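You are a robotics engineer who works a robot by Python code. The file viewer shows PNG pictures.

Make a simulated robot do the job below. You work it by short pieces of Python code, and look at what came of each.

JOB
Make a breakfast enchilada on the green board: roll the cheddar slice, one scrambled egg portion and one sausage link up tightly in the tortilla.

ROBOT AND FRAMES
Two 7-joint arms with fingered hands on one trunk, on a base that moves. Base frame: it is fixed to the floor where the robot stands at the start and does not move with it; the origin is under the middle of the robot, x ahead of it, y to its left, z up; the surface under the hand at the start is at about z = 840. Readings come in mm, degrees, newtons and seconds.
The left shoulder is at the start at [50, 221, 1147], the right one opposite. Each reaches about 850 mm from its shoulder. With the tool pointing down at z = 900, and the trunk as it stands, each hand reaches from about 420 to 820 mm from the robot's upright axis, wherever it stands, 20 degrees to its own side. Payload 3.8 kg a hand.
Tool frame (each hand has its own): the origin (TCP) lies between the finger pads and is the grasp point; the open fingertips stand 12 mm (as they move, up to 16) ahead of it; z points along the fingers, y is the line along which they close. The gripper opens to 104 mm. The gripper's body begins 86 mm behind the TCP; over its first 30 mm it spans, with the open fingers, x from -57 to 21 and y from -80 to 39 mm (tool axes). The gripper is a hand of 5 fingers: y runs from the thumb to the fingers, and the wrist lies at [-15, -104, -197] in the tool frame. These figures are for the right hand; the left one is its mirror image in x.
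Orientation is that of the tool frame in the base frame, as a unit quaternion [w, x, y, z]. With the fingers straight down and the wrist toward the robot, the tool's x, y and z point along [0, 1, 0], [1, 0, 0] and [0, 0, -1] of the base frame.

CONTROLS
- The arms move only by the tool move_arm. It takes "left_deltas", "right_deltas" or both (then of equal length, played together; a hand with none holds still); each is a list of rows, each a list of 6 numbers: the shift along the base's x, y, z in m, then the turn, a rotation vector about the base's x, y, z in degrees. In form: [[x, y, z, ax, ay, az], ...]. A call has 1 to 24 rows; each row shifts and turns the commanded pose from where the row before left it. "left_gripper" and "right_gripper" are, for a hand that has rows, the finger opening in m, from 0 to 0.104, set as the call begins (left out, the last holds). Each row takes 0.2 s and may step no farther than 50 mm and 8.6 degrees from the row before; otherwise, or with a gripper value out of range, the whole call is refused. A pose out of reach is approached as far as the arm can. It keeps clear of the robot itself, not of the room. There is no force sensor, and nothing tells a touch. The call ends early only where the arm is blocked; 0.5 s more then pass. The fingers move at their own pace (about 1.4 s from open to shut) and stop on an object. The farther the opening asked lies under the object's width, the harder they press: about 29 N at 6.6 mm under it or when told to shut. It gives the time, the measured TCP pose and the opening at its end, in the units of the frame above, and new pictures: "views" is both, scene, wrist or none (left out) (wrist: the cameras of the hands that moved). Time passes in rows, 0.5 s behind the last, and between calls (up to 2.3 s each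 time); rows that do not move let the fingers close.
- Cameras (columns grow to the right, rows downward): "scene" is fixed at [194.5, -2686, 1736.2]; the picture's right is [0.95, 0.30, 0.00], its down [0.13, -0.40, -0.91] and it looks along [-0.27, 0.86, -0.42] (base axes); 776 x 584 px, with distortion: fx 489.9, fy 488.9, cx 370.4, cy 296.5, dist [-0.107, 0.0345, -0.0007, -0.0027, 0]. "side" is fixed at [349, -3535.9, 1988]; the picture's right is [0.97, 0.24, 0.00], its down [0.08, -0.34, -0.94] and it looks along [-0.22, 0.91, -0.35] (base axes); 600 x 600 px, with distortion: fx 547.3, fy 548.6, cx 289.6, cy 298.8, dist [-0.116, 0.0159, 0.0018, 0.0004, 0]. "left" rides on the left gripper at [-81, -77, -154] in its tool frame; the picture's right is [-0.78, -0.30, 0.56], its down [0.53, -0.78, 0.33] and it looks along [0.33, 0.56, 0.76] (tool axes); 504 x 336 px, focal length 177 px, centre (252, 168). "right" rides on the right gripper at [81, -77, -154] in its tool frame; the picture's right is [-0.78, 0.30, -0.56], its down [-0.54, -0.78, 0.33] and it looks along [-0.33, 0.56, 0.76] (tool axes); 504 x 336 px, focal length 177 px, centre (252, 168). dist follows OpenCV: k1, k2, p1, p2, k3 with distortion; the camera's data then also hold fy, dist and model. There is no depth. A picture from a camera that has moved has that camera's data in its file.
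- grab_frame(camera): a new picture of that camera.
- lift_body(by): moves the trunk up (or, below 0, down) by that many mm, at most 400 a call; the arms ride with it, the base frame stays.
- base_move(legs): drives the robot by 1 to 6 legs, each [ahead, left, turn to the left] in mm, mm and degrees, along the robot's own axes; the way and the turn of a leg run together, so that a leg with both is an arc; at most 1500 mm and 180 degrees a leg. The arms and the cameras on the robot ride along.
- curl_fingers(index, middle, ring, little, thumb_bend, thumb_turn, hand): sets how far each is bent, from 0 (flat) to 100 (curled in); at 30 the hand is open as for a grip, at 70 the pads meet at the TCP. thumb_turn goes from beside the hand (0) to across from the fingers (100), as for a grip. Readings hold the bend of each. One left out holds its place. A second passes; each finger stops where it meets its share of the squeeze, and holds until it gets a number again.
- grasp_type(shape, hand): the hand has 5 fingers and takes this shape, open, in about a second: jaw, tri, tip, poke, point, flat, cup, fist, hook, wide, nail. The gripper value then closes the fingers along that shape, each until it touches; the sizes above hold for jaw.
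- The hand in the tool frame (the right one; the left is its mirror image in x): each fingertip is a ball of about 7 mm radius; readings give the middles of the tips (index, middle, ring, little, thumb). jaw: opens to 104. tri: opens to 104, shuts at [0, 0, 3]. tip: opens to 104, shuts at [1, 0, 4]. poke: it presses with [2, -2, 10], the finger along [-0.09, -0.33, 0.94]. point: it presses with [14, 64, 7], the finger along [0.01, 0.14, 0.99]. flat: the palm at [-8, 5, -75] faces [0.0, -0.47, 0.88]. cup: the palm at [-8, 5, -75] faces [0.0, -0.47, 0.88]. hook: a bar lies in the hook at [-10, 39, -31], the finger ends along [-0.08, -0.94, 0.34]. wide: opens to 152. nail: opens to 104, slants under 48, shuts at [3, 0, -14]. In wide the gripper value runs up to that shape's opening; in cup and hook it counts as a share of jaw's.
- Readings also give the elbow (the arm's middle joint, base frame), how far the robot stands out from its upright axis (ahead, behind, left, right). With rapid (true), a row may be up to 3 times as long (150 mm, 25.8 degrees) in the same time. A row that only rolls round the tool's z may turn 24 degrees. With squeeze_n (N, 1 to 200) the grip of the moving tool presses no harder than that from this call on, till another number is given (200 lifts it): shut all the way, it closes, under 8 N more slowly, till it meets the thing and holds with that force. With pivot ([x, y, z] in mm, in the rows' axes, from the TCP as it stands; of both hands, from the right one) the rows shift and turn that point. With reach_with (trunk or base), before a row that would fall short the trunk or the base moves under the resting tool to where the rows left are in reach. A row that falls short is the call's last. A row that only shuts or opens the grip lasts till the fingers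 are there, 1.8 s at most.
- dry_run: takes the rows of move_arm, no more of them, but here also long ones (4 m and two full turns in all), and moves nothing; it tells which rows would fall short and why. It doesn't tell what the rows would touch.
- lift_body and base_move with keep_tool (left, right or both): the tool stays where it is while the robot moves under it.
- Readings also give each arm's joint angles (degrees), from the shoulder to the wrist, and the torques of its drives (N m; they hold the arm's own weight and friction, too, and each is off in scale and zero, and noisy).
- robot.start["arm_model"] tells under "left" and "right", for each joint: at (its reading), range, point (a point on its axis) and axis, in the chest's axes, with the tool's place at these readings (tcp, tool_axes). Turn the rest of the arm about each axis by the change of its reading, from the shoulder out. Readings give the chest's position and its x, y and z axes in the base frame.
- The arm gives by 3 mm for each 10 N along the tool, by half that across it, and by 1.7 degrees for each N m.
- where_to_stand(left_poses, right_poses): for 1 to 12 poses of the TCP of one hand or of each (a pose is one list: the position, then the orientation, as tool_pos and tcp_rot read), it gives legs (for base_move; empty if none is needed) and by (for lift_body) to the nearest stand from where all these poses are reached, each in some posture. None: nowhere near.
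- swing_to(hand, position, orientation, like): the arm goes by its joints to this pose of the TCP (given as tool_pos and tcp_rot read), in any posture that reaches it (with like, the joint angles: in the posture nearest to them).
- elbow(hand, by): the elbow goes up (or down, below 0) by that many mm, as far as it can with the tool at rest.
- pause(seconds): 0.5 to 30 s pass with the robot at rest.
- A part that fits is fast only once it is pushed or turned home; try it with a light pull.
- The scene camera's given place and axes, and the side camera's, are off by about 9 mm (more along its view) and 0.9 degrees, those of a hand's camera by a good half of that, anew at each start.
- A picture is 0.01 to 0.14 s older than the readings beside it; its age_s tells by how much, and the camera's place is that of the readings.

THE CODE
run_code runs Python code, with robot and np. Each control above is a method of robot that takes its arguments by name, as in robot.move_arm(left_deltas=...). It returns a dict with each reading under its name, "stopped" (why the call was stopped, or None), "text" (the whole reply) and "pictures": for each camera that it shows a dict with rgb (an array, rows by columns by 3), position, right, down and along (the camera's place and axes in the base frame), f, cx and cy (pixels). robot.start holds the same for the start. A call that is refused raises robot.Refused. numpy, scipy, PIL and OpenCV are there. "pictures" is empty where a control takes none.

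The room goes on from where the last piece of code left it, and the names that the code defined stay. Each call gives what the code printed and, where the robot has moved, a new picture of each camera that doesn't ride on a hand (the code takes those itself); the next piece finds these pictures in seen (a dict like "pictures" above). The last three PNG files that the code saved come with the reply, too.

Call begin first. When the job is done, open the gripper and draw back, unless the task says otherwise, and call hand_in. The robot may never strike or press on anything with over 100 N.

Request:
begin()

```text
The code runs in /workdir/runs/start0.
time_s: 0.0
left_tool_pos: [359.7, 498.2, 1081.8]
left_tcp_rot: [0.0, 0.708, 0.706, 0.0]
left_grip_width: 103.5
left_shape: jaw
left_bend: [30.0, 30.0, 30.0, 30.0, 30.0, 97.0]
left_fingertips: [[-6.5, 58.3, 2.5], [11.4, 58.5, 3.8], [28.0, 60.0, 0.1], [42.8, 56.5, -19.2], [0.6, -58.6, 2.3]]
left_joint angles: [9.5, 57.1, 51.9, 115.9, 70.1, -110.7, -1.1]
left_joint torques: [3.71, 12.8, 3.48, 1.35, 0.2, 0.7, 0.05]
left_elbow: [69.9, 477.6, 1006.4]
right_tool_pos: [426.8, 48.8, 1135.3]
right_tcp_rot: [0.0, 0.707, 0.707, -0.001]
right_grip_width: 104.0
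right_shape: jaw
right_bend: [30.0, 30.0, 30.0, 30.0, 30.0, 97.0]
right_fingertips: [[5.5, 57.7, 3.2], [-11.2, 59.2, 3.8], [-28.4, 59.4, 0.1], [-42.5, 57.6, -19.0], [0.2, -59.1, 2.2]]
right_joint angles: [110.8, 16.2, -69.9, 107.1, -109.5, 108.3, -96.4]
right_joint torques: [12.92, 0.84, 8.16, -2.79, -0.89, -0.26, -0.16]
right_elbow: [330.7, -274.6, 1219.2]
trunk travel left (down, up): [-225.0, 231.0]
robot x, y, heading: [-2.2, -3.3, 0.0]
stands out: [504.0, 316.0, 560.0, 335.0]
chest position: [10.8, -0.5, 1152.1]
chest axes: [[0.99, 0.0, -0.141], [0.0, 1.0, -0.0001], [0.141, 0.0001, 0.99]]
at 0 s; pictures: scene, side
```

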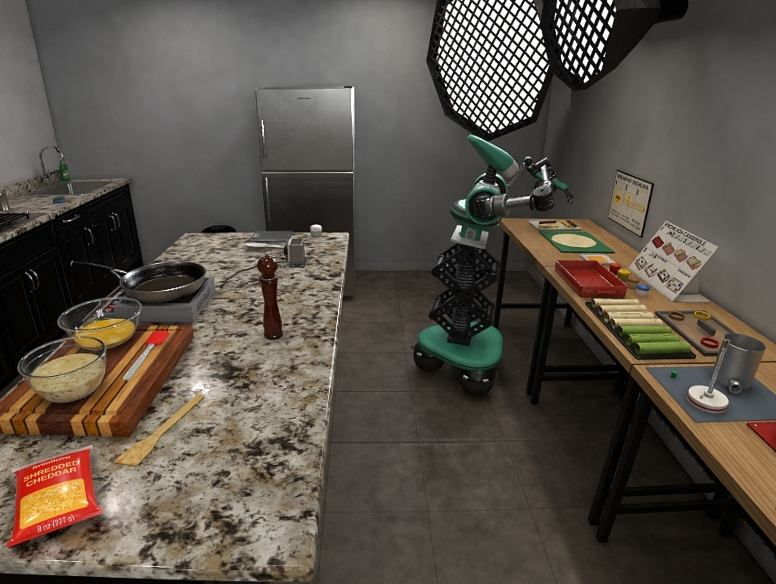

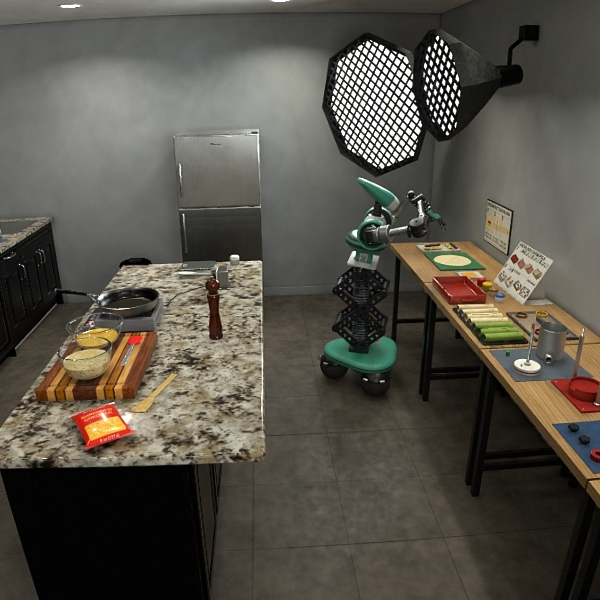

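```python
from PIL import Image
import cv2
print(robot.start.keys())
print(robot.start['arm_model'])
def save(p,name,s=2,crop=None):
    im=Image.fromarray(np.asarray(p['rgb']).astype(np.uint8))
    if crop: im=im.crop(crop)
    im=im.resize((int(im.width*s),int(im.height*s)),Image.LANCZOS); im.save(name)
r=robot.grab_frame(camera='left'); print(r.keys()); pl=r['pictures']['left']; save(pl,'l.png')
r=robot.grab_frame(camera='right'); pr=r['pictures']['right']; save(pr,'r.png')
print({k:v for k,v in pl.items() if k!='rgb'})
print({k:v for k,v in pr.items() if k!='rgb'})
save(robot.start['pictures']['scene'],'s.png',4,(490,150,776,380))
```

```text
dict_keys(['stopped', 'text', 'time_s', 'left_tool_pos', 'left_tcp_rot', 'left_grip_width', 'left_shape', 'left_bend', 'left_fingertips', 'left_joint angles', 'left_joint torques', 'left_elbow', 'right_tool_pos', 'right_tcp_rot', 'right_grip_width', 'right_shape', 'right_bend', 'right_fingertips', 'right_joint angles', 'right_joint torques', 'right_elbow', 'trunk travel left (down, up)', 'robot x, y, heading', 'stands out', 'chest position', 'chest axes', 'pictures', 'arm_model'])
{'left': {'at': [9.52, 57.09, 51.88, 115.92, 70.08, -110.67, -1.09], 'range': [[-66.0, 170.0], [-23.0, 147.0], [-147.0, 147.0], [2.0, 144.0], [-164.0, 164.0], [-115.0, 115.0], [-172.0, 172.0]], 'point': [[39.7, 151.9, 0.3], [39.7, 220.9, 0.3], [47.6, 294.5, -46.7], [80.8, 478.8, -133.9], [132.6, 508.5, -42.7], [224.0, 512.4, 160.7], [263.0, 512.3, 121.9]], 'axis': [[0.0, -1.0, -0.0001], [0.9862, 0.0, 0.1656], [-0.09, -0.8396, 0.5358], [0.8617, -0.3353, -0.3808], [-0.4098, -0.0175, -0.912], [0.0124, -0.9998, 0.0136], [-0.7087, 0.0009, 0.7055]], 'slides': [False, False, False, False, False, False, False], 'tcp': [355.3, 497.2, -19.8], 'tool_axes': [[0.0011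, 1.0, -0.0001], [0.99, -0.0011, 0.1414], [0.1414, -0.0003, -0.99]]}, 'right': {'at': [110.81, 16.18, -69.86, 107.09, -109.47, 108.26, -96.42], 'range': [[-66.0, 170.0], [-23.0, 147.0], [-147.0, 147.0], [2.0, 144.0], [-164.0, 164.0], [-115.0, 115.0], [-172.0, 172.0]], 'point': [[39.7, -152.2, 0.2], [39.7, -221.3, 0.2], [118.4, -245.7, 30.1], [305.5, -276.0, 112.1], [316.5, -177.0, 156.5], [283.7, 33.5, 222.6], [322.6, 33.5, 183.7]], 'axis': [[0.0, -1.0, -0.0001], [0.3554, 0.0001, -0.9347], [0.8977, -0.2787, 0.3413], [-0.4234, -0.3308, 0.8434], [-0.1471, 0.9437, 0.2963], [-0.7017, 0.1116, -0.7037], [0.7082, 0.0001, -0.7061]], 'slides': [False, False, False, False, False, False, False], 'tcp': [414.8, 48.5, 42.0], 'tool_axes': [[-0.0002, 1.0, -0.0001], [0.9901, 0.0003, 0.1406], [0.1406, -0.0001, -0.9901]]}}
dict_keys(['stopped', 'text', 'taken', 'pictures'])
{'position': array([ 283.5,  417. , 1236.6]), 'right': array([-0.2955, -0.7768, -0.5562]), 'down': array([-0.7778,  0.5337, -0.3321]), 'along': array([ 0.5547,  0.3345, -0.7618]), 'f': 177.1, 'cx': 252.0, 'cy': 168.0, 'age_s': 0.038}
{'position': array([ 351.2,  129.7, 1289.6]), 'right': array([ 0.2971, -0.776 ,  0.5565]), 'down': array([-0.7776, -0.5348, -0.3306]), 'along': array([ 0.5541, -0.3345, -0.7623]), 'f': 177.1, 'cx': 252.0, 'cy': 168.0, 'age_s': 0.031}
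at 0 s; pictures: l.png, r.png, s.png
```

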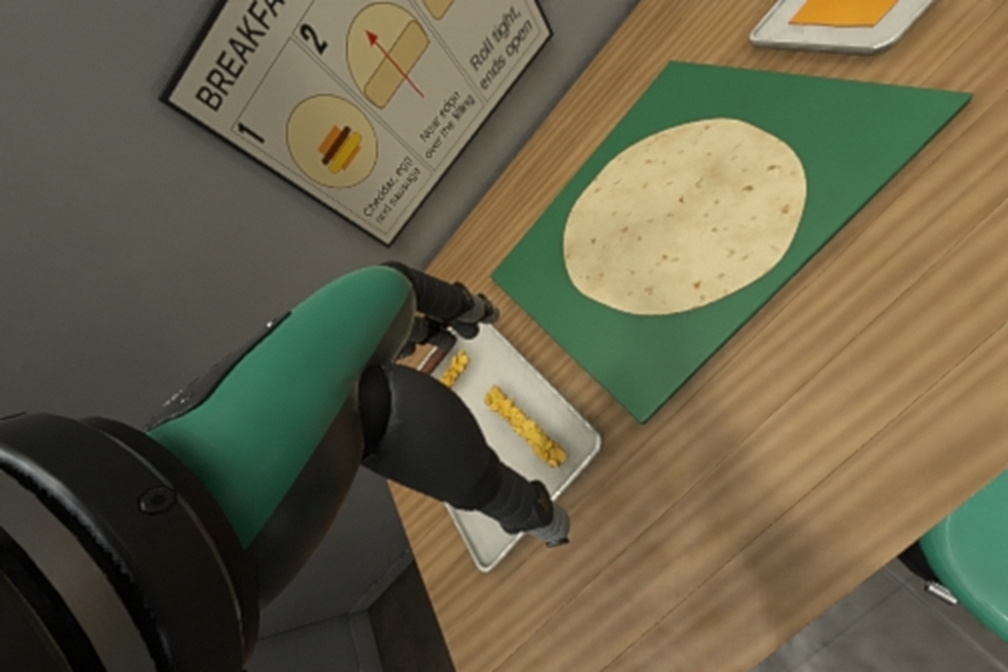

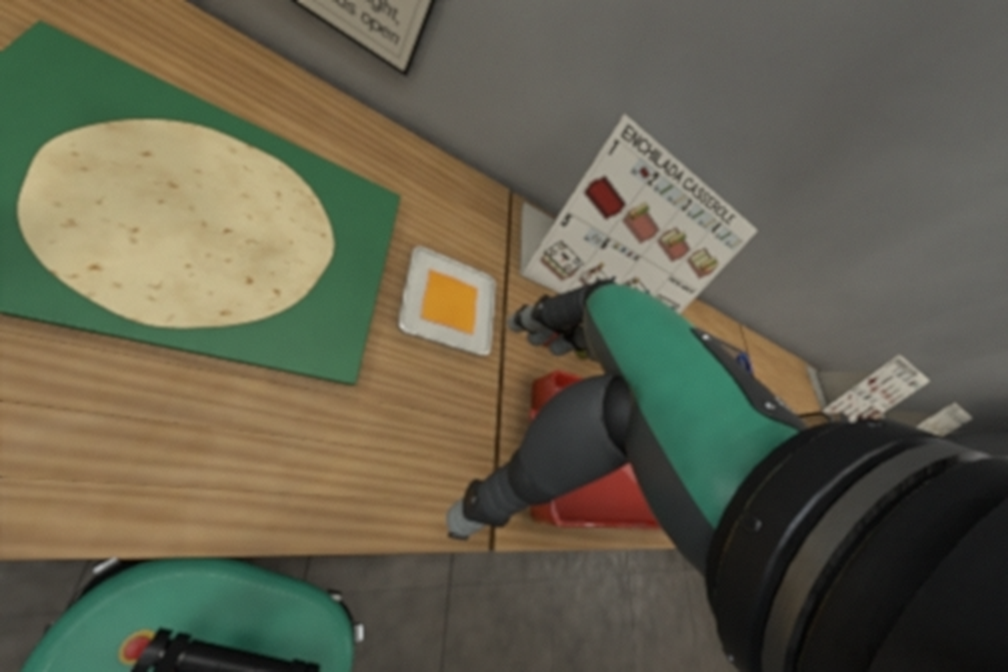

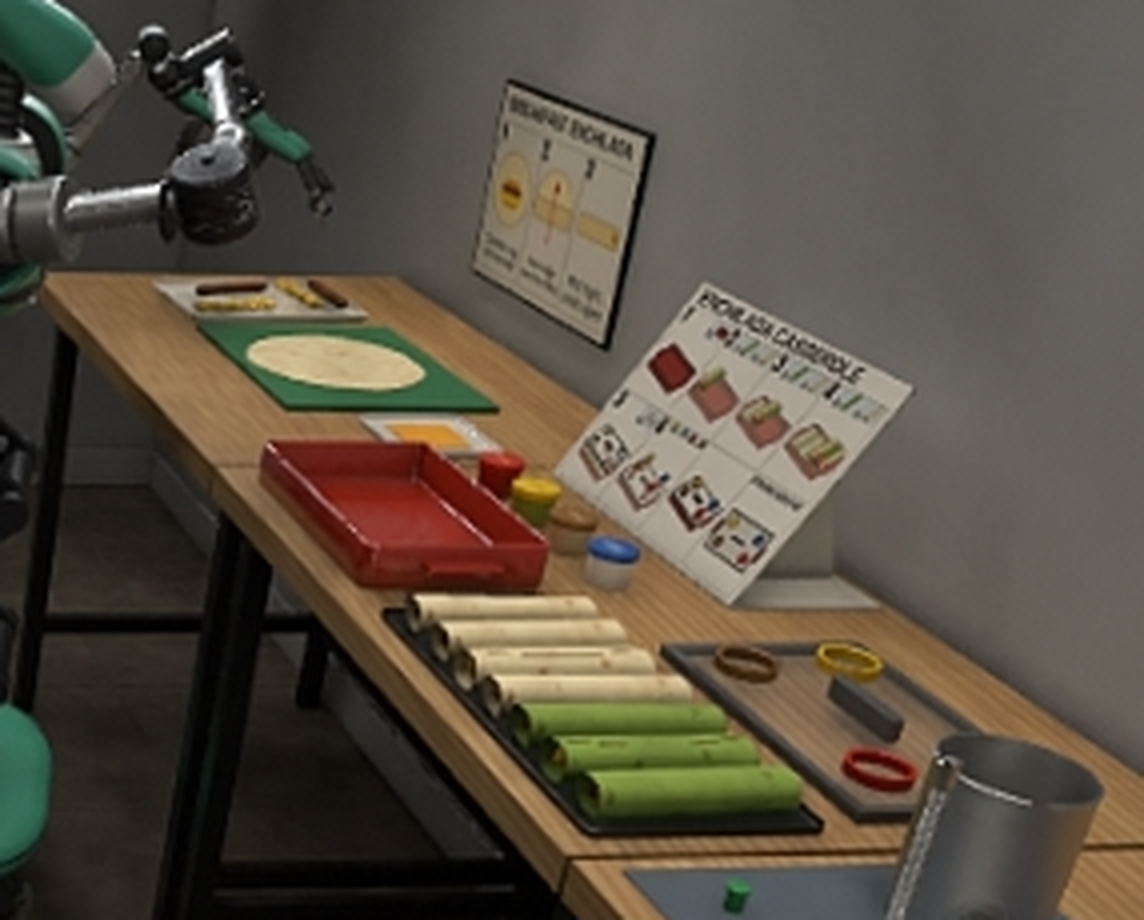

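```python
from scipy.spatial.transform import Rotation as Rot
from PIL import ImageDraw
def proj(p,P):
    P=np.asarray(P,float); d=P-np.asarray(p['position'])
    x=d@np.asarray(p['right']); y=d@np.asarray(p['down']); z=d@np.asarray(p['along'])
    x=x/z;y=y/z
    if 'dist' in p and p['dist'] is not None:
        k1,k2,p1,p2,k3=p['dist']; r2=x*x+y*y; f=1+k1*r2+k2*r2*r2+k3*r2**3
        x,y=x*f+2*p1*x*y+p2*(r2+2*x*x), y*f+p1*(r2+2*y*y)+2*p2*x*y
    u=p['cx']+p['f']*x; v=p['cy']+p.get('fy',p['f'])*y
    u=np.where(z>0,u,-1e4)
    return np.stack([u,v],-1)
def ray(p,u,v):
    x=(u-p['cx'])/p['f']; y=(v-p['cy'])/p.get('fy',p['f'])
    if 'dist' in p and p['dist'] is not None:
        K=np.array([[p['f'],0,p['cx']],[0,p.get('fy',p['f']),p['cy']],[0,0,1]])
        x,y=cv2.undistortPoints(np.array([[[u,v]]],float),K,np.array(p['dist']))[0,0]
    d=x*np.asarray(p['right'])+y*np.asarray(p['down'])+np.asarray(p['along'])
    return d/np.linalg.norm(d)
def onz(p,u,v,z):
    d=ray(p,u,v); o=np.asarray(p['position']); return o+d*(z-o[2])/d[2]
def tri(obs):
    A=np.zeros((3,3));b=np.zeros(3)
    for p,u,v in obs:
        d=ray(p,u,v);M=np.eye(3)-np.outer(d,d);A+=M;b+=M@np.asarray(p['position'])
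    X=np.linalg.solve(A,b)
    return X,[np.round(proj(p,X)-[u,v],1) for p,u,v in obs]
def ortho(p,name,xr,yr,z,s=1.5,grid=50):
    xs=np.arange(xr[1],xr[0],-1/s); ys=np.arange(yr[1],yr[0],-1/s)
    X,Y=np.meshgrid(xs,ys,indexing='ij')
    uv=proj(p,np.stack([X,Y,np.full_like(X,z)],-1)).astype(np.float32)
    im=cv2.remap(np.asarray(p['rgb']).astype(np.uint8),uv[...,0],uv[...,1],cv2.INTER_CUBIC)
    I=Image.fromarray(im); D=ImageDraw.Draw(I,'RGBA')
    if grid:
        for x in range(int(np.ceil(xr[0]/grid)*grid),int(xr[1])+1,grid):
            D.line([(0,(xr[1]-x)*s),(I.width,(xr[1]-x)*s)],fill=(0,255,255,70)); D.text((2,(xr[1]-x)*s),str(x),fill=(255,255,255,255))
        for y in range(int(np.ceil(yr[0]/grid)*grid),int(yr[1])+1,grid):
            D.line([((yr[1]-y)*s,0),((yr[1]-y)*s,I.height)],fill=(0,255,255,70)); D.text(((yr[1]-y)*s+2,2),str(y),fill=(255,255,255,255))
    if name: I.save(name)
    return I
ortho(pl,'l.png',(200,900),(-150,850),843,1.2)
ortho(pr,'r.png',(200,900),(-250,750),843,1.2)
print(tri([(pl,485.5,47),(pr,177.5,191)]))
print(tri([(pl,335,30.5),(pr,199.5,98.5)]))
print(tri([(pl,246,138.5),(pr,20,10.5)]))
```

```text
(array([491.61639466,  97.7806177 , 852.79603435]), [array([1.8, 0.5]), array([ 0.3, -1. ])])
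(array([789.42757973, 191.66076476, 847.66090303]), [array([2.4, 1.7]), array([ 0.6, -2.7])])
(array([680.23796425, 572.02598664, 837.22448996]), [array([1.2, 0.8]), array([-0.2, -2.6])])
at 0 s; pictures: l.png, r.png
```

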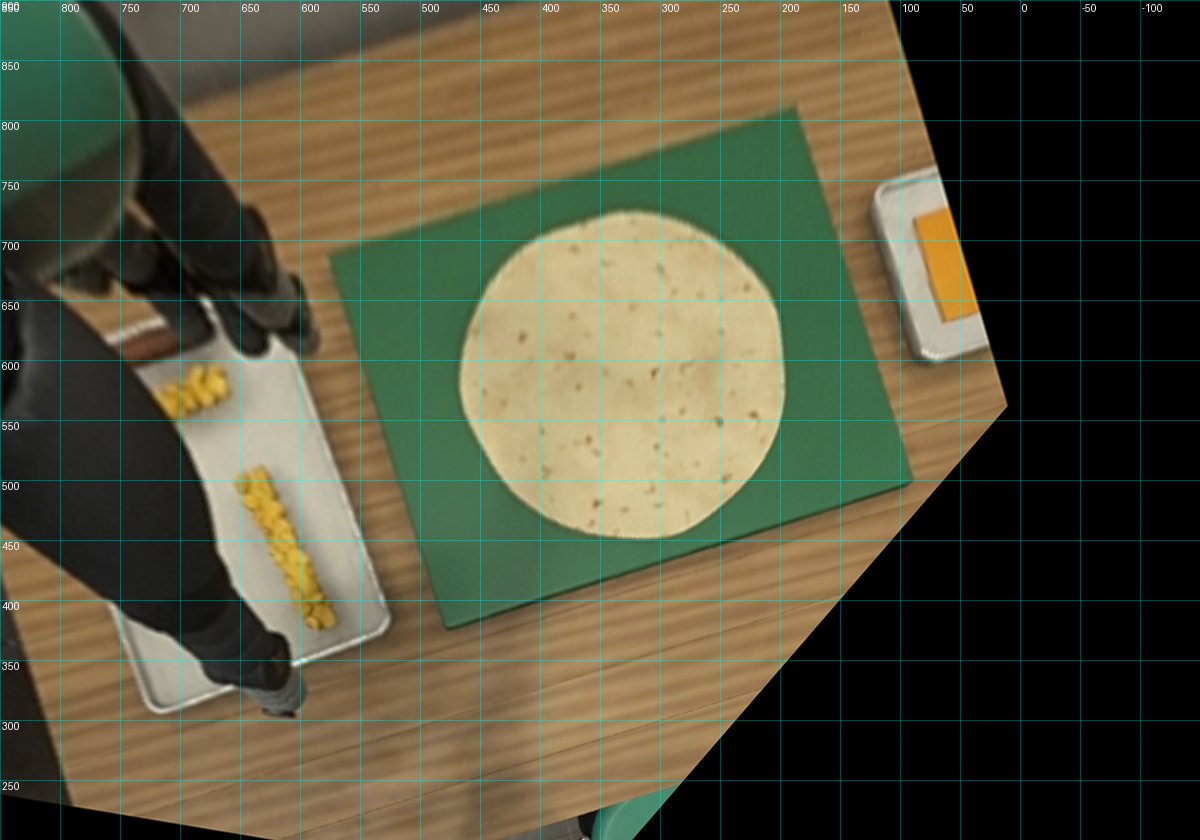

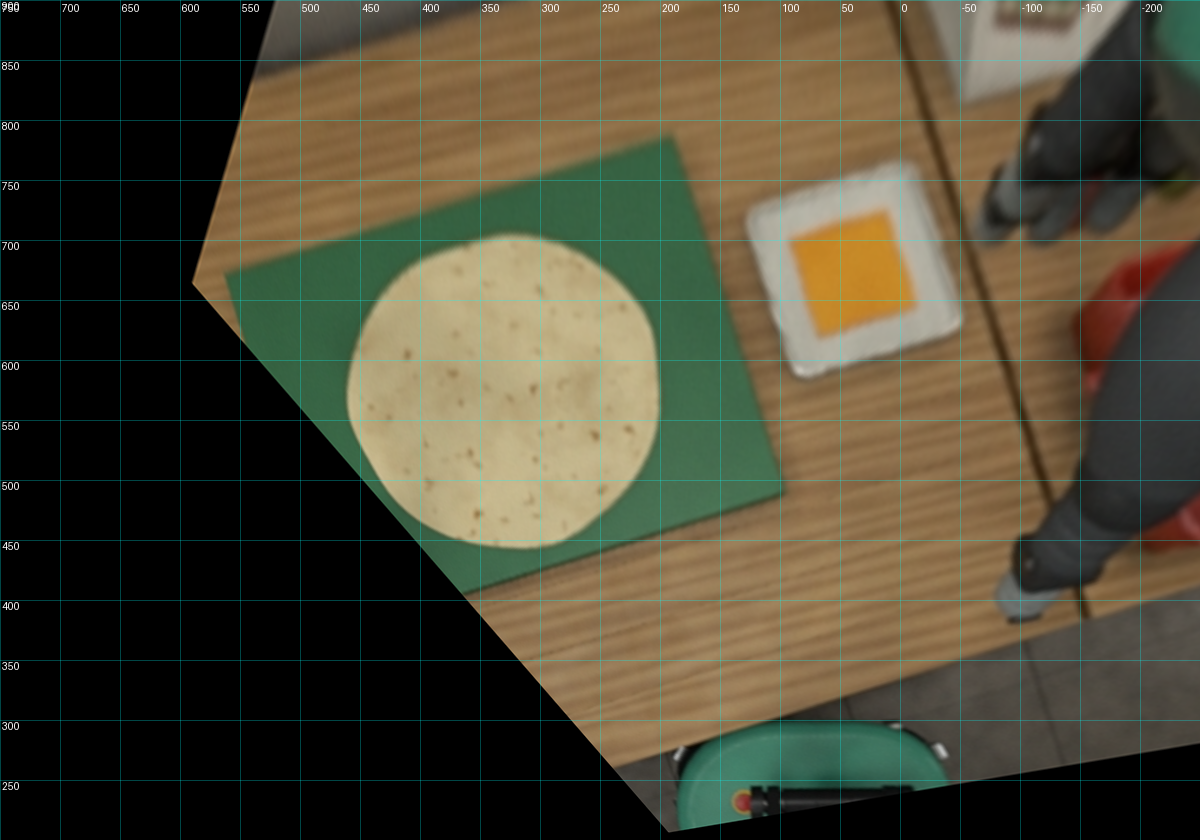

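```python
S=dict(robot.start)
def upd(r):
    for k,v in r.items():
        if k not in('pictures','text'): S[k]=v
    if r.get('stopped'): print('STOPPED',r['stopped'])
    return r
def q2R(q): return Rot.from_quat([q[1],q[2],q[3],q[0]])
def R2q(R):
    q=R.as_quat(); return [float(q[3]),float(q[0]),float(q[1]),float(q[2])]
def pose(h): return np.array(S[h+'_tool_pos'],float), q2R(S[h+'_tcp_rot'])
print(robot.start['text'][:300])
print({k:v for k,v in robot.start['pictures']['scene'].items() if k!='rgb'})
save(pl,'l.png',4,(60,0,300,140))
```

```text
time_s: 0.0
left_tool_pos: [359.7, 498.2, 1081.8]
left_tcp_rot: [0.0, 0.708, 0.706, 0.0]
left_grip_width: 103.5
left_shape: jaw
left_bend: [30.0, 30.0, 30.0, 30.0, 30.0, 97.0]
left_fingertips: [[-6.5, 58.3, 2.5], [11.4, 58.5, 3.8], [28.0, 60.0, 0.1], [42.8, 56.5, -19.2], [0.6, -58.6, 2.3]]
left_join
{'position': array([  194.5, -2686. ,  1736.2]), 'right': array([0.9533, 0.3022, 0.    ]), 'down': array([ 0.1273, -0.4016, -0.9069]), 'along': array([-0.274 ,  0.8645, -0.4213]), 'f': 489.9, 'cx': 370.4, 'cy': 296.5, 'fy': 488.9, 'dist': array([-0.107 ,  0.0345, -0.0007, -0.0027,  0.    ]), 'model': 'radial', 'age_s': 0.028}
at 0 s; pictures: l.png
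```

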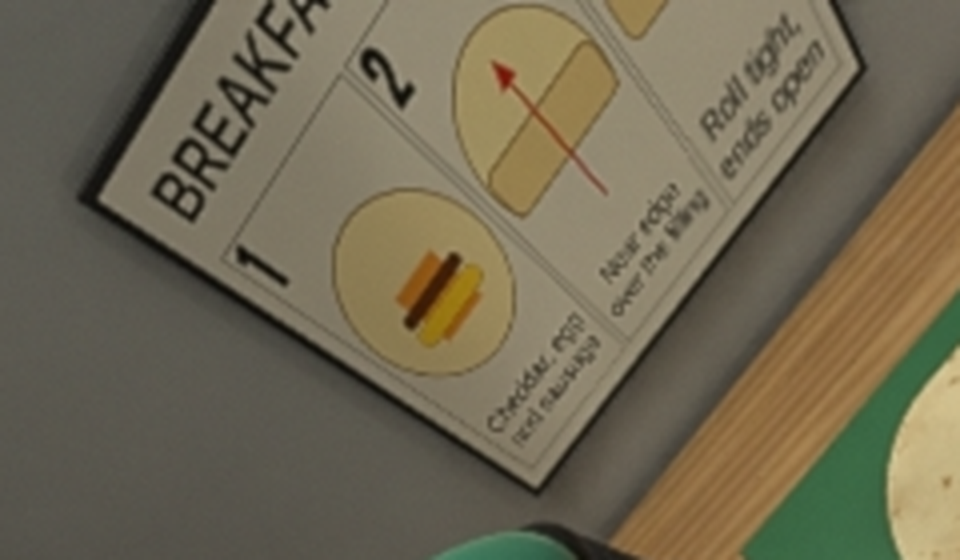

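```python
r=upd(robot.base_move(legs=[[0,0,17.3],[0,145,0]]))
print(r['text'])
pl=robot.grab_frame(camera='left')['pictures']['left']; save(pl,'l.png')
pr=robot.grab_frame(camera='right')['pictures']['right']; save(pr,'r.png')
```

```text
time_s: 3.2
left_tool_pos: [149.3, 722.5, 1082.7]
left_tcp_rot: [0.001, 0.592, 0.806, 0.0]
left_grip_width: 103.5
left_shape: jaw
left_bend: [30.0, 30.0, 30.0, 30.0, 30.0, 97.0]
left_fingertips: [[-6.5, 58.3, 2.5], [11.4, 58.5, 3.8], [28.0, 60.0, 0.1], [42.8, 56.5, -19.2], [0.6, -58.6, 2.3]]
left_joint angles: [9.6, 57.1, 51.8, 115.9, 70.1, -110.7, -1.1]
left_joint torques: [3.51, 12.48, 3.74, 1.43, 0.12, 0.74, 0.08]
left_elbow: [-119.3, 621.7, 1008.5]
right_tool_pos: [349.9, 315.9, 1136.1]
right_tcp_rot: [0.0, 0.591, 0.806, 0.001]
right_grip_width: 104.0
right_shape: jaw
right_bend: [30.0, 30.0, 30.0, 30.0, 30.0, 97.0]
right_fingertips: [[5.5, 57.7, 3.2], [-11.2, 59.2, 3.8], [-28.4, 59.4, 0.1], [-42.5, 57.6, -19.0], [0.2, -59.1, 2.2]]
right_joint angles: [110.8, 16.2, -69.9, 107.1, -109.5, 108.2, -96.4]
right_joint torques: [12.89, 0.98, 8.12, -2.78, -0.88, -0.28, -0.14]
right_elbow: [352.8, -23.7, 1218.7]
trunk travel left (down, up): [-225.0, 231.0]
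robot x, y, heading: [-44.0, 139.1, 17.6]
stands out: [504.0, 350.0, 559.0, 352.0]
chest position: [-33.6, 144.2, 1152.9]
chest axes: [[0.9444, 0.2972, -0.141], [-0.3001, 0.9539, 0.0005], [0.1347, 0.0418, 0.99]]
at 3 s; pictures: scene, side, l.png, r.png
```

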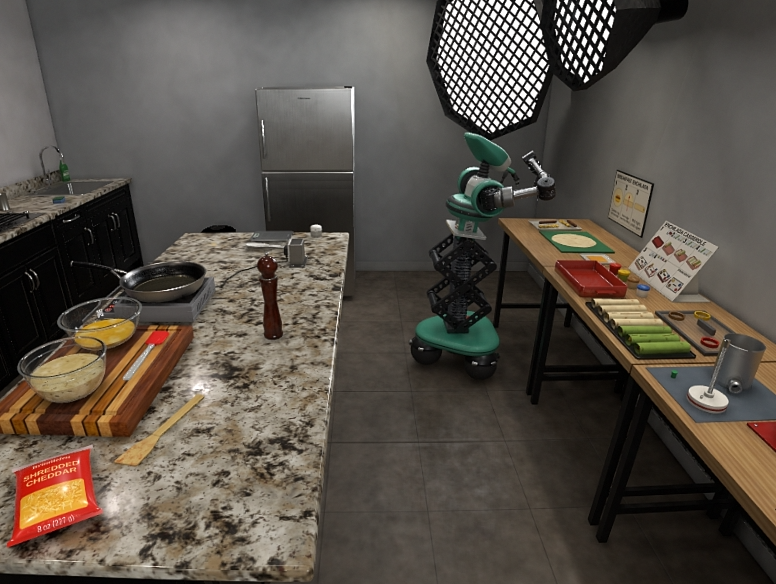

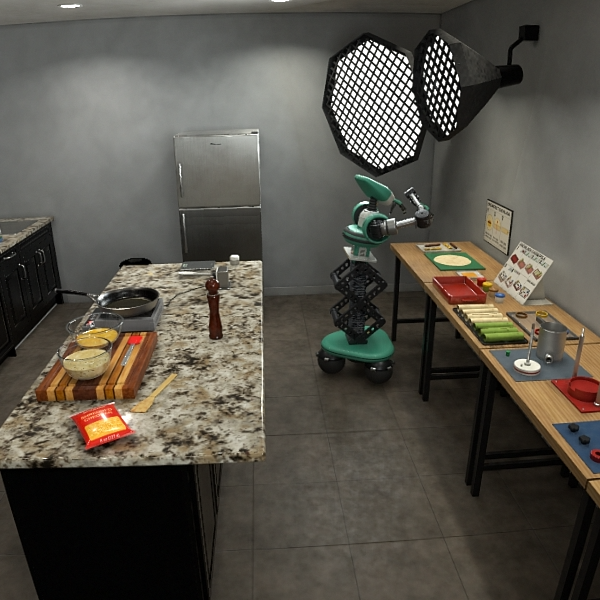

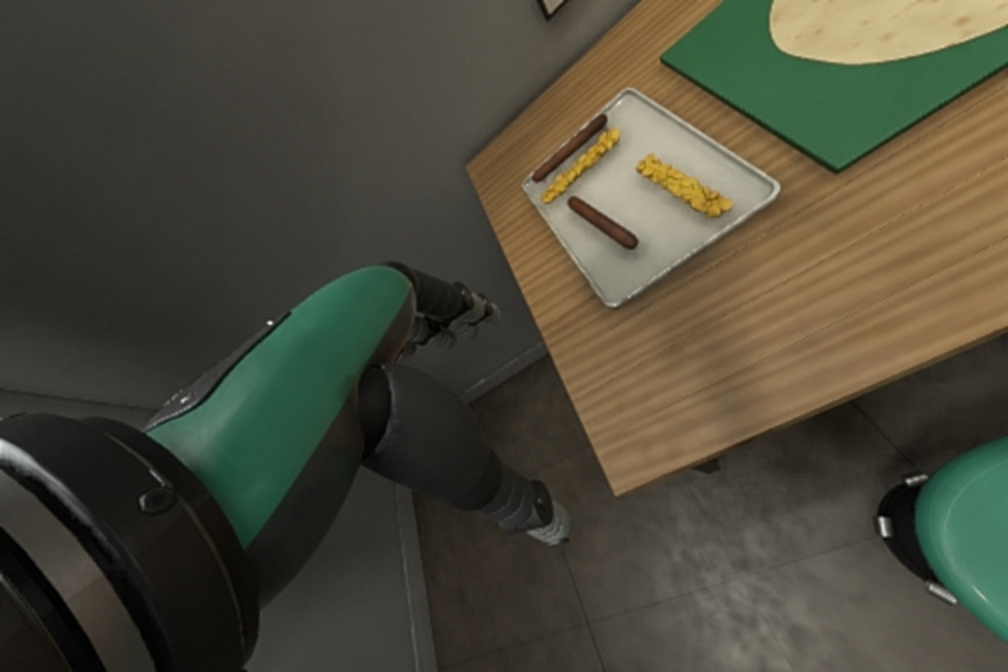

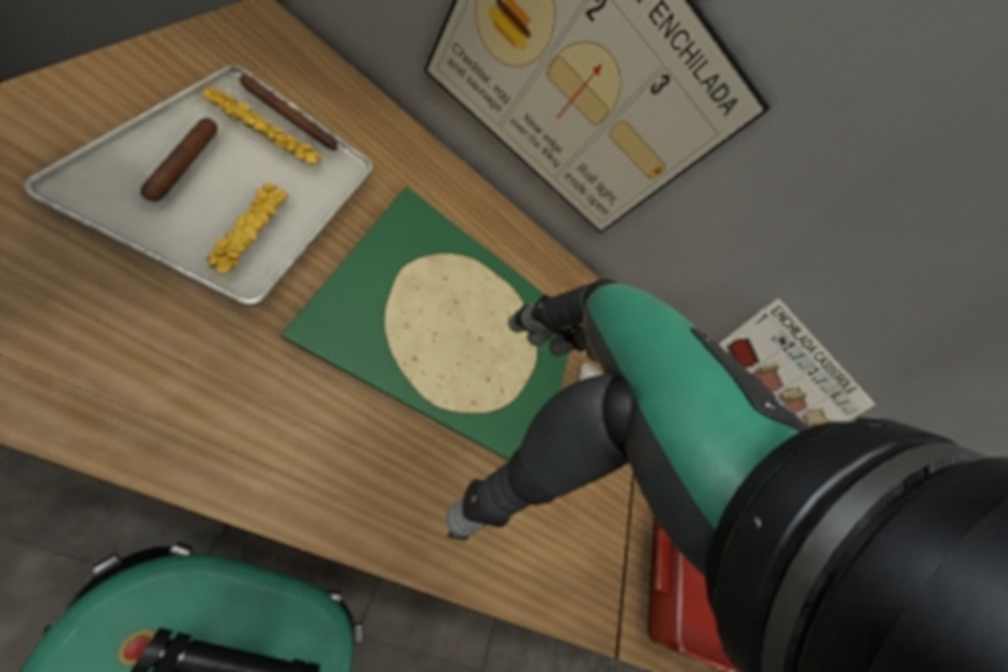

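```python
TH=17.3
RW=Rot.from_euler('z',TH,degrees=True)   # W->base
def toW(p): return RW.inv().apply(np.asarray(p,float))
def toB(p): return RW.apply(np.asarray(p,float))
def picW(p):
    q=dict(p)
    for k in('position','right','down','along'): q[k]=toW(p[k])
    return q
def poseW(h):
    p,R=pose(h); return toW(p), RW.inv()*R
R0=Rot.from_matrix(np.array([[0,1,0],[1,0,0],[0,0,-1]]).T)
def ori(yaw=0,pitch=0,roll=0):
    # pitch>0: fingers lean to point forward (+u); roll about u; then yaw about z
    return Rot.from_euler('z',yaw,degrees=True)*Rot.from_euler('x',roll,degrees=True)*Rot.from_euler('y',-pitch,degrees=True)*R0
CMD={h:poseW(h) for h in('left','right')}
PICS=[]
def grab(c):
    p=picW(robot.grab_frame(camera=c)['pictures'][c]); p['cam']=c
    if c in('left','right'): p['tool']=poseW(c)
    PICS.append(p); p['id']=len(PICS)-1
    return p
def rows_for(start,wps,step=30,astep=6,n=None):
    rows=[];p,R=start
    for (p2,R2) in wps:
        p2=np.asarray(p2,float); R2=R if R2 is None else R2
        dv=(R2*R.inv()).as_rotvec(degrees=True); d=p2-p
        k=n or max(1,int(np.ceil(max(np.linalg.norm(d)/step,np.linalg.norm(dv)/astep))))
        rows+= [list(toB(d/k)/1000)+list(toB(dv/k))]*k
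        p,R=p2,R2
    return [[float(x) for x in r] for r in rows],(p,R)
def show(h):
    p,R=poseW(h); e=(R*CMD[h][1].inv()).as_rotvec(degrees=True)
    print(h,'pos',np.round(p,1),'err',np.round(p-CMD[h][0],1),'rot err',np.round(e,1),'grip',S[h+'_grip_width'],'q',S[h+'_joint angles'],'elb',np.round(toW(S[h+'_elbow'])))
def go(h,wps,step=30,astep=6,grip=None,quiet=False,n=None,**kw):
    if isinstance(wps,tuple): wps=[wps]
    rows,end=rows_for(CMD[h],wps,step,astep,n)
    for i in range(0,len(rows),24):
        a={h+'_deltas':rows[i:i+24]}
        if grip is not None and i==0: a[h+'_gripper']=grip/1000
        r=upd(robot.move_arm(**a,**kw))
        if r['stopped']:
            CMD[h]=poseW(h); print(r['text'][-400:]); show(h); return False
    CMD[h]=end
    if not quiet: show(h)
    return True
def dry(h,wps,step=45,astep=8):
    if isinstance(wps,tuple): wps=[wps]
    rows,end=rows_for(CMD[h],wps,n=1)
    r=robot.dry_run(**{h+'_deltas':rows}); print(r['text'])
pl=grab('left');pr=grab('right')
ortho(pl,'l.png',(300,900),(100,750),843,1.4)
ortho(pr,'r.png',(300,900),(-150,750),843,1.2)
print(CMD['left'][0],CMD['right'][0])
dry('right',([650,-100,1000],ori()))
dry('left',([600,400,1000],ori()))
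```

```text
[ 357.39913389  645.41660894 1082.7       ] [ 428.01152647  197.55746812 1136.1       ]
every row is in reach
right fingertips at the last pose, as now bent (base frame): [[703.0, 121.0, 996.0], [709.0, 105.0, 995.0], [714.0, 89.0, 999.0], [717.0, 74.0, 1018.0], [593.0, 80.0, 997.0]]
every row is in reach
left fingertips at the last pose, as now bent (base frame): [[512.0, 573.0, 997.0], [508.0, 589.0, 996.0], [504.0, 606.0, 1000.0], [496.0, 619.0, 1019.0], [398.0, 544.0, 998.0]]
at 3 s; pictures: scene, side, l.png, r.png
```

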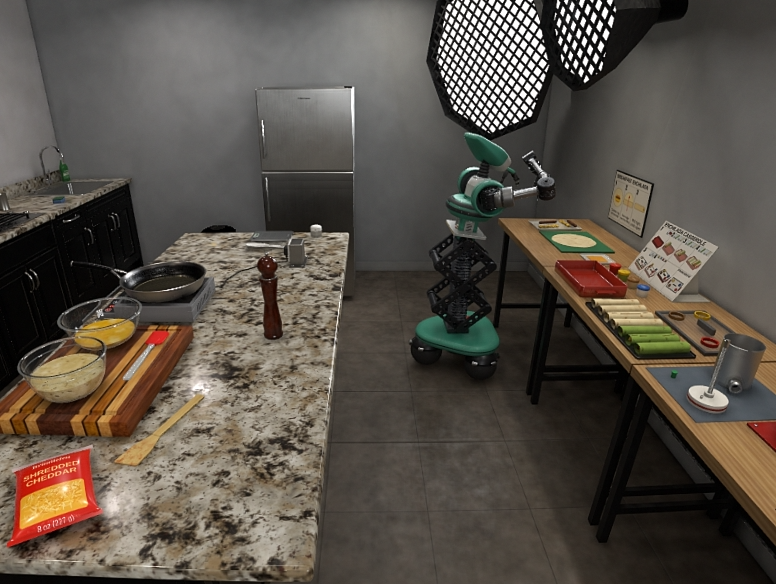

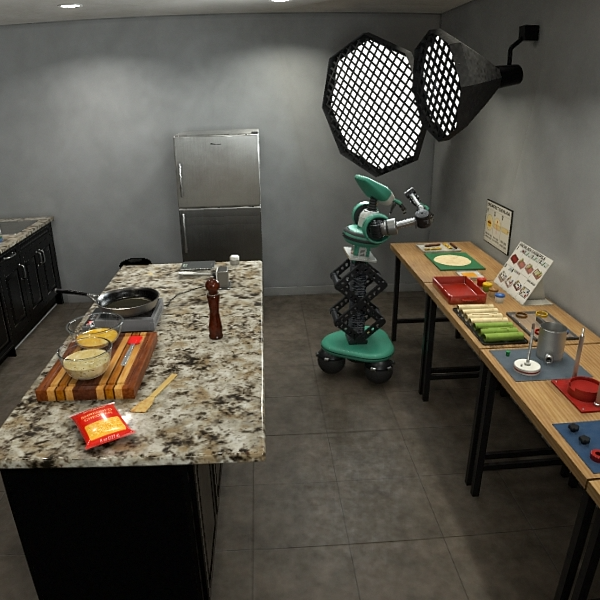

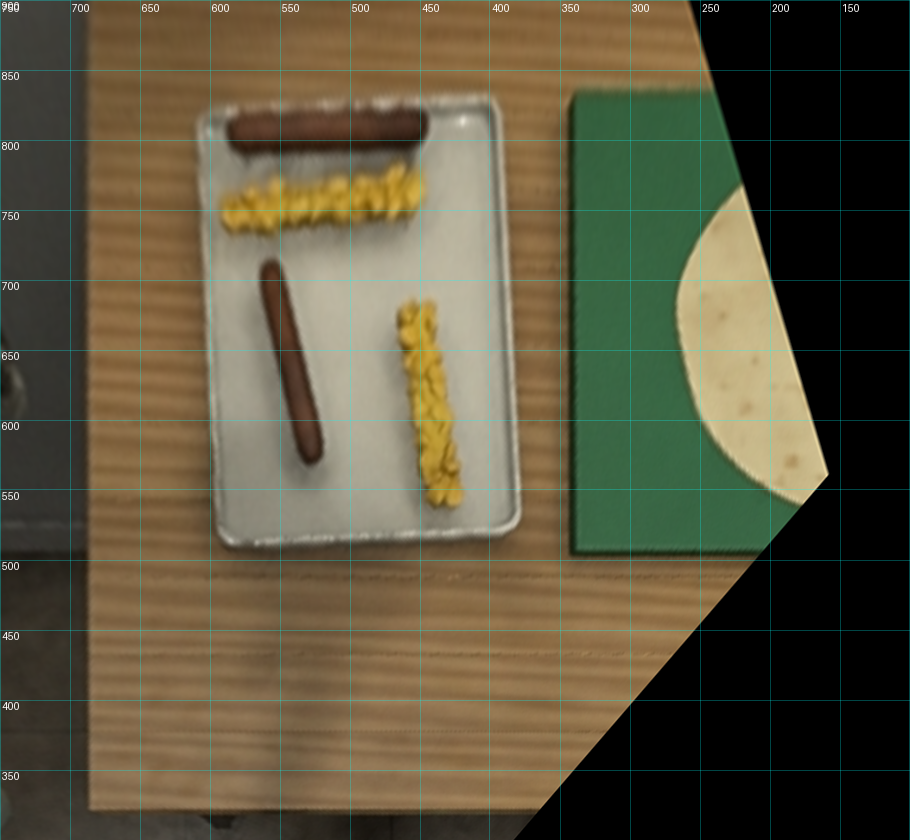

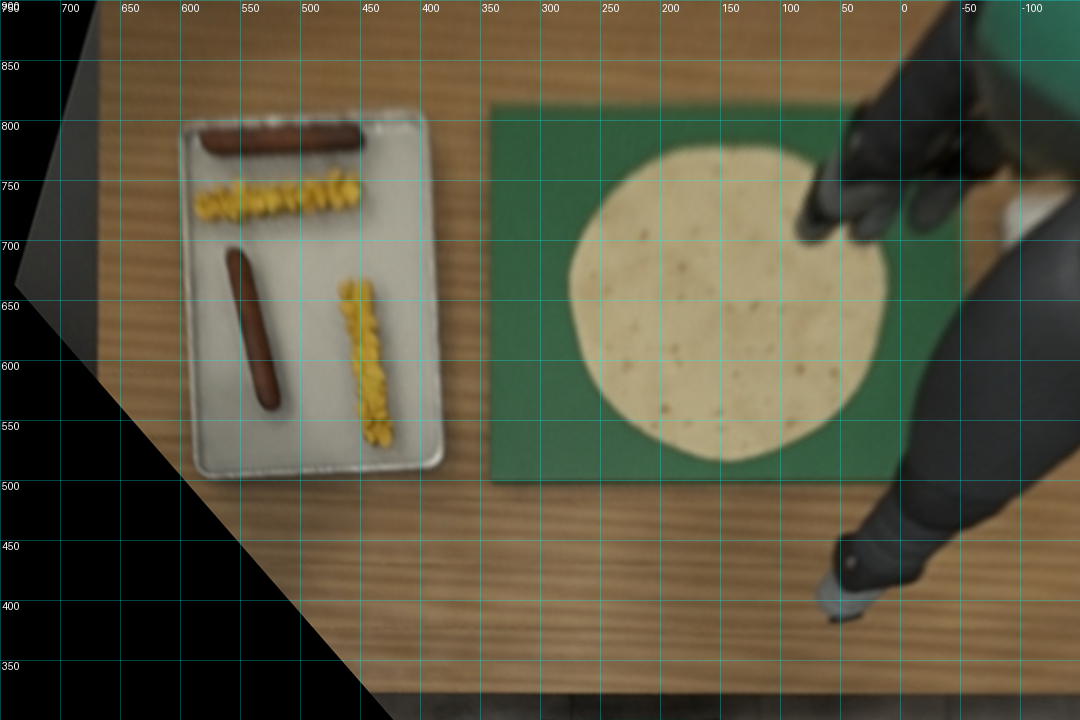

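```python
cal=[]
go('right',([600,20,1020],ori()),step=45,astep=8); cal.append(grab('right'))
go('right',([620,-60,950],ori(yaw=30)),step=45,astep=8); cal.append(grab('right'))
go('right',([560,40,940],ori(yaw=60)),step=45,astep=8); cal.append(grab('right'))
go('right',([650,-60,980],ori(yaw=0)),step=45,astep=8); cal.append(grab('right'))
go('left',([600,300,1020],ori()),step=45,astep=8); cal.append(grab('left'))
go('left',([620,340,950],ori(yaw=-30)),step=45,astep=8); cal.append(grab('left'))
go('left',([560,260,940],ori(yaw=-60)),step=45,astep=8); cal.append(grab('left'))
go('left',([650,360,980],ori(yaw=0)),step=45,astep=8); cal.append(grab('left'))
def sheet(ps,name,cols=2,s=1.3):
    ims=[Image.fromarray(np.asarray(p['rgb']).astype(np.uint8)) if isinstance(p,dict) else p for p in ps]
    ims=[i.resize((int(i.width*s),int(i.height*s)),Image.LANCZOS) for i in ims]
    w=max(i.width for i in ims);h=max(i.height for i in ims)
    M=Image.new('RGB',(w*cols,h*((len(ims)+cols-1)//cols)))
    for k,i in enumerate(ims): M.paste(i,((k%cols)*w,(k//cols)*h))
    M.save(name)
sheet(cal[:4],'a.png');sheet(cal[4:],'b.png')
```

```text
right pos [ 599.    21.9 1018.1] err [-1.   1.9 -1.9] rot err [0.  0.  0.2] grip 103.6 q [101.2, 41.9, -83.0, 97.0, -117.0, 77.5, -123.5] elb [ 289. -246. 1162.]
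right pos [619.3 -60.8 946. ] err [-0.7 -0.8 -4. ] rot err [ 0.  -0.2 -0.7] grip 103.6 q [102.0, 53.1, -96.0, 88.1, -92.1, 50.3, -172.7] elb [ 251. -287. 1161.]
right pos [618.2 -59.5 948.2] err [ 58.2 -99.5   8.2] rot err [  0.1  -0.2 -30.7] grip 103.6 q [102.0, 53.0, -95.9, 88.1, -92.1, 50.5, -172.6] elb [ 251. -287. 1161.]
right pos [ 707.  -160.6  987.4] err [  57.  -100.6    7.4] rot err [  0.1  -0.1 -30.8] grip 103.6 q [107.0, 37.2, -100.5, 61.6, -113.0, 68.8, -119.2] elb [ 296. -226. 1185.]
left pos [ 601.   299.1 1019.4] err [ 1.  -0.9 -0.6] rot err [-0.1  0.1  0.1] grip 103.5 q [71.2, 32.1, -42.2, 97.3, 40.7, -95.8, 39.3] elb [ 289.  507. 1047.]
left pos [621.8 341.4 950.1] err [1.8 1.4 0.1] rot err [-0.1 -0.1  0. ] grip 103.5 q [63.2, 38.4, -37.9, 87.3, 59.4, -76.8, -0.6] elb [ 259.  538. 1026.]
left pos [563.1 258.9 937.2] err [ 3.1 -1.1 -2.8] rot err [ 0.4 -0.2 -0. ] grip 103.5 q [61.8, 35.1, -40.9, 92.3, 72.4, -79.4, -21.1] elb [ 266.  521. 1016.]
left pos [651.  360.2 976.2] err [ 1.   0.2 -3.8] rot err [ 0.1 -0.1  0.4] grip 103.5 q [68.9, 34.3, -40.9, 85.1, 40.9, -84.4, 29.6] elb [ 281.  518. 1043.]
at 16 s; pictures: scene, side, a.png, b.png
```

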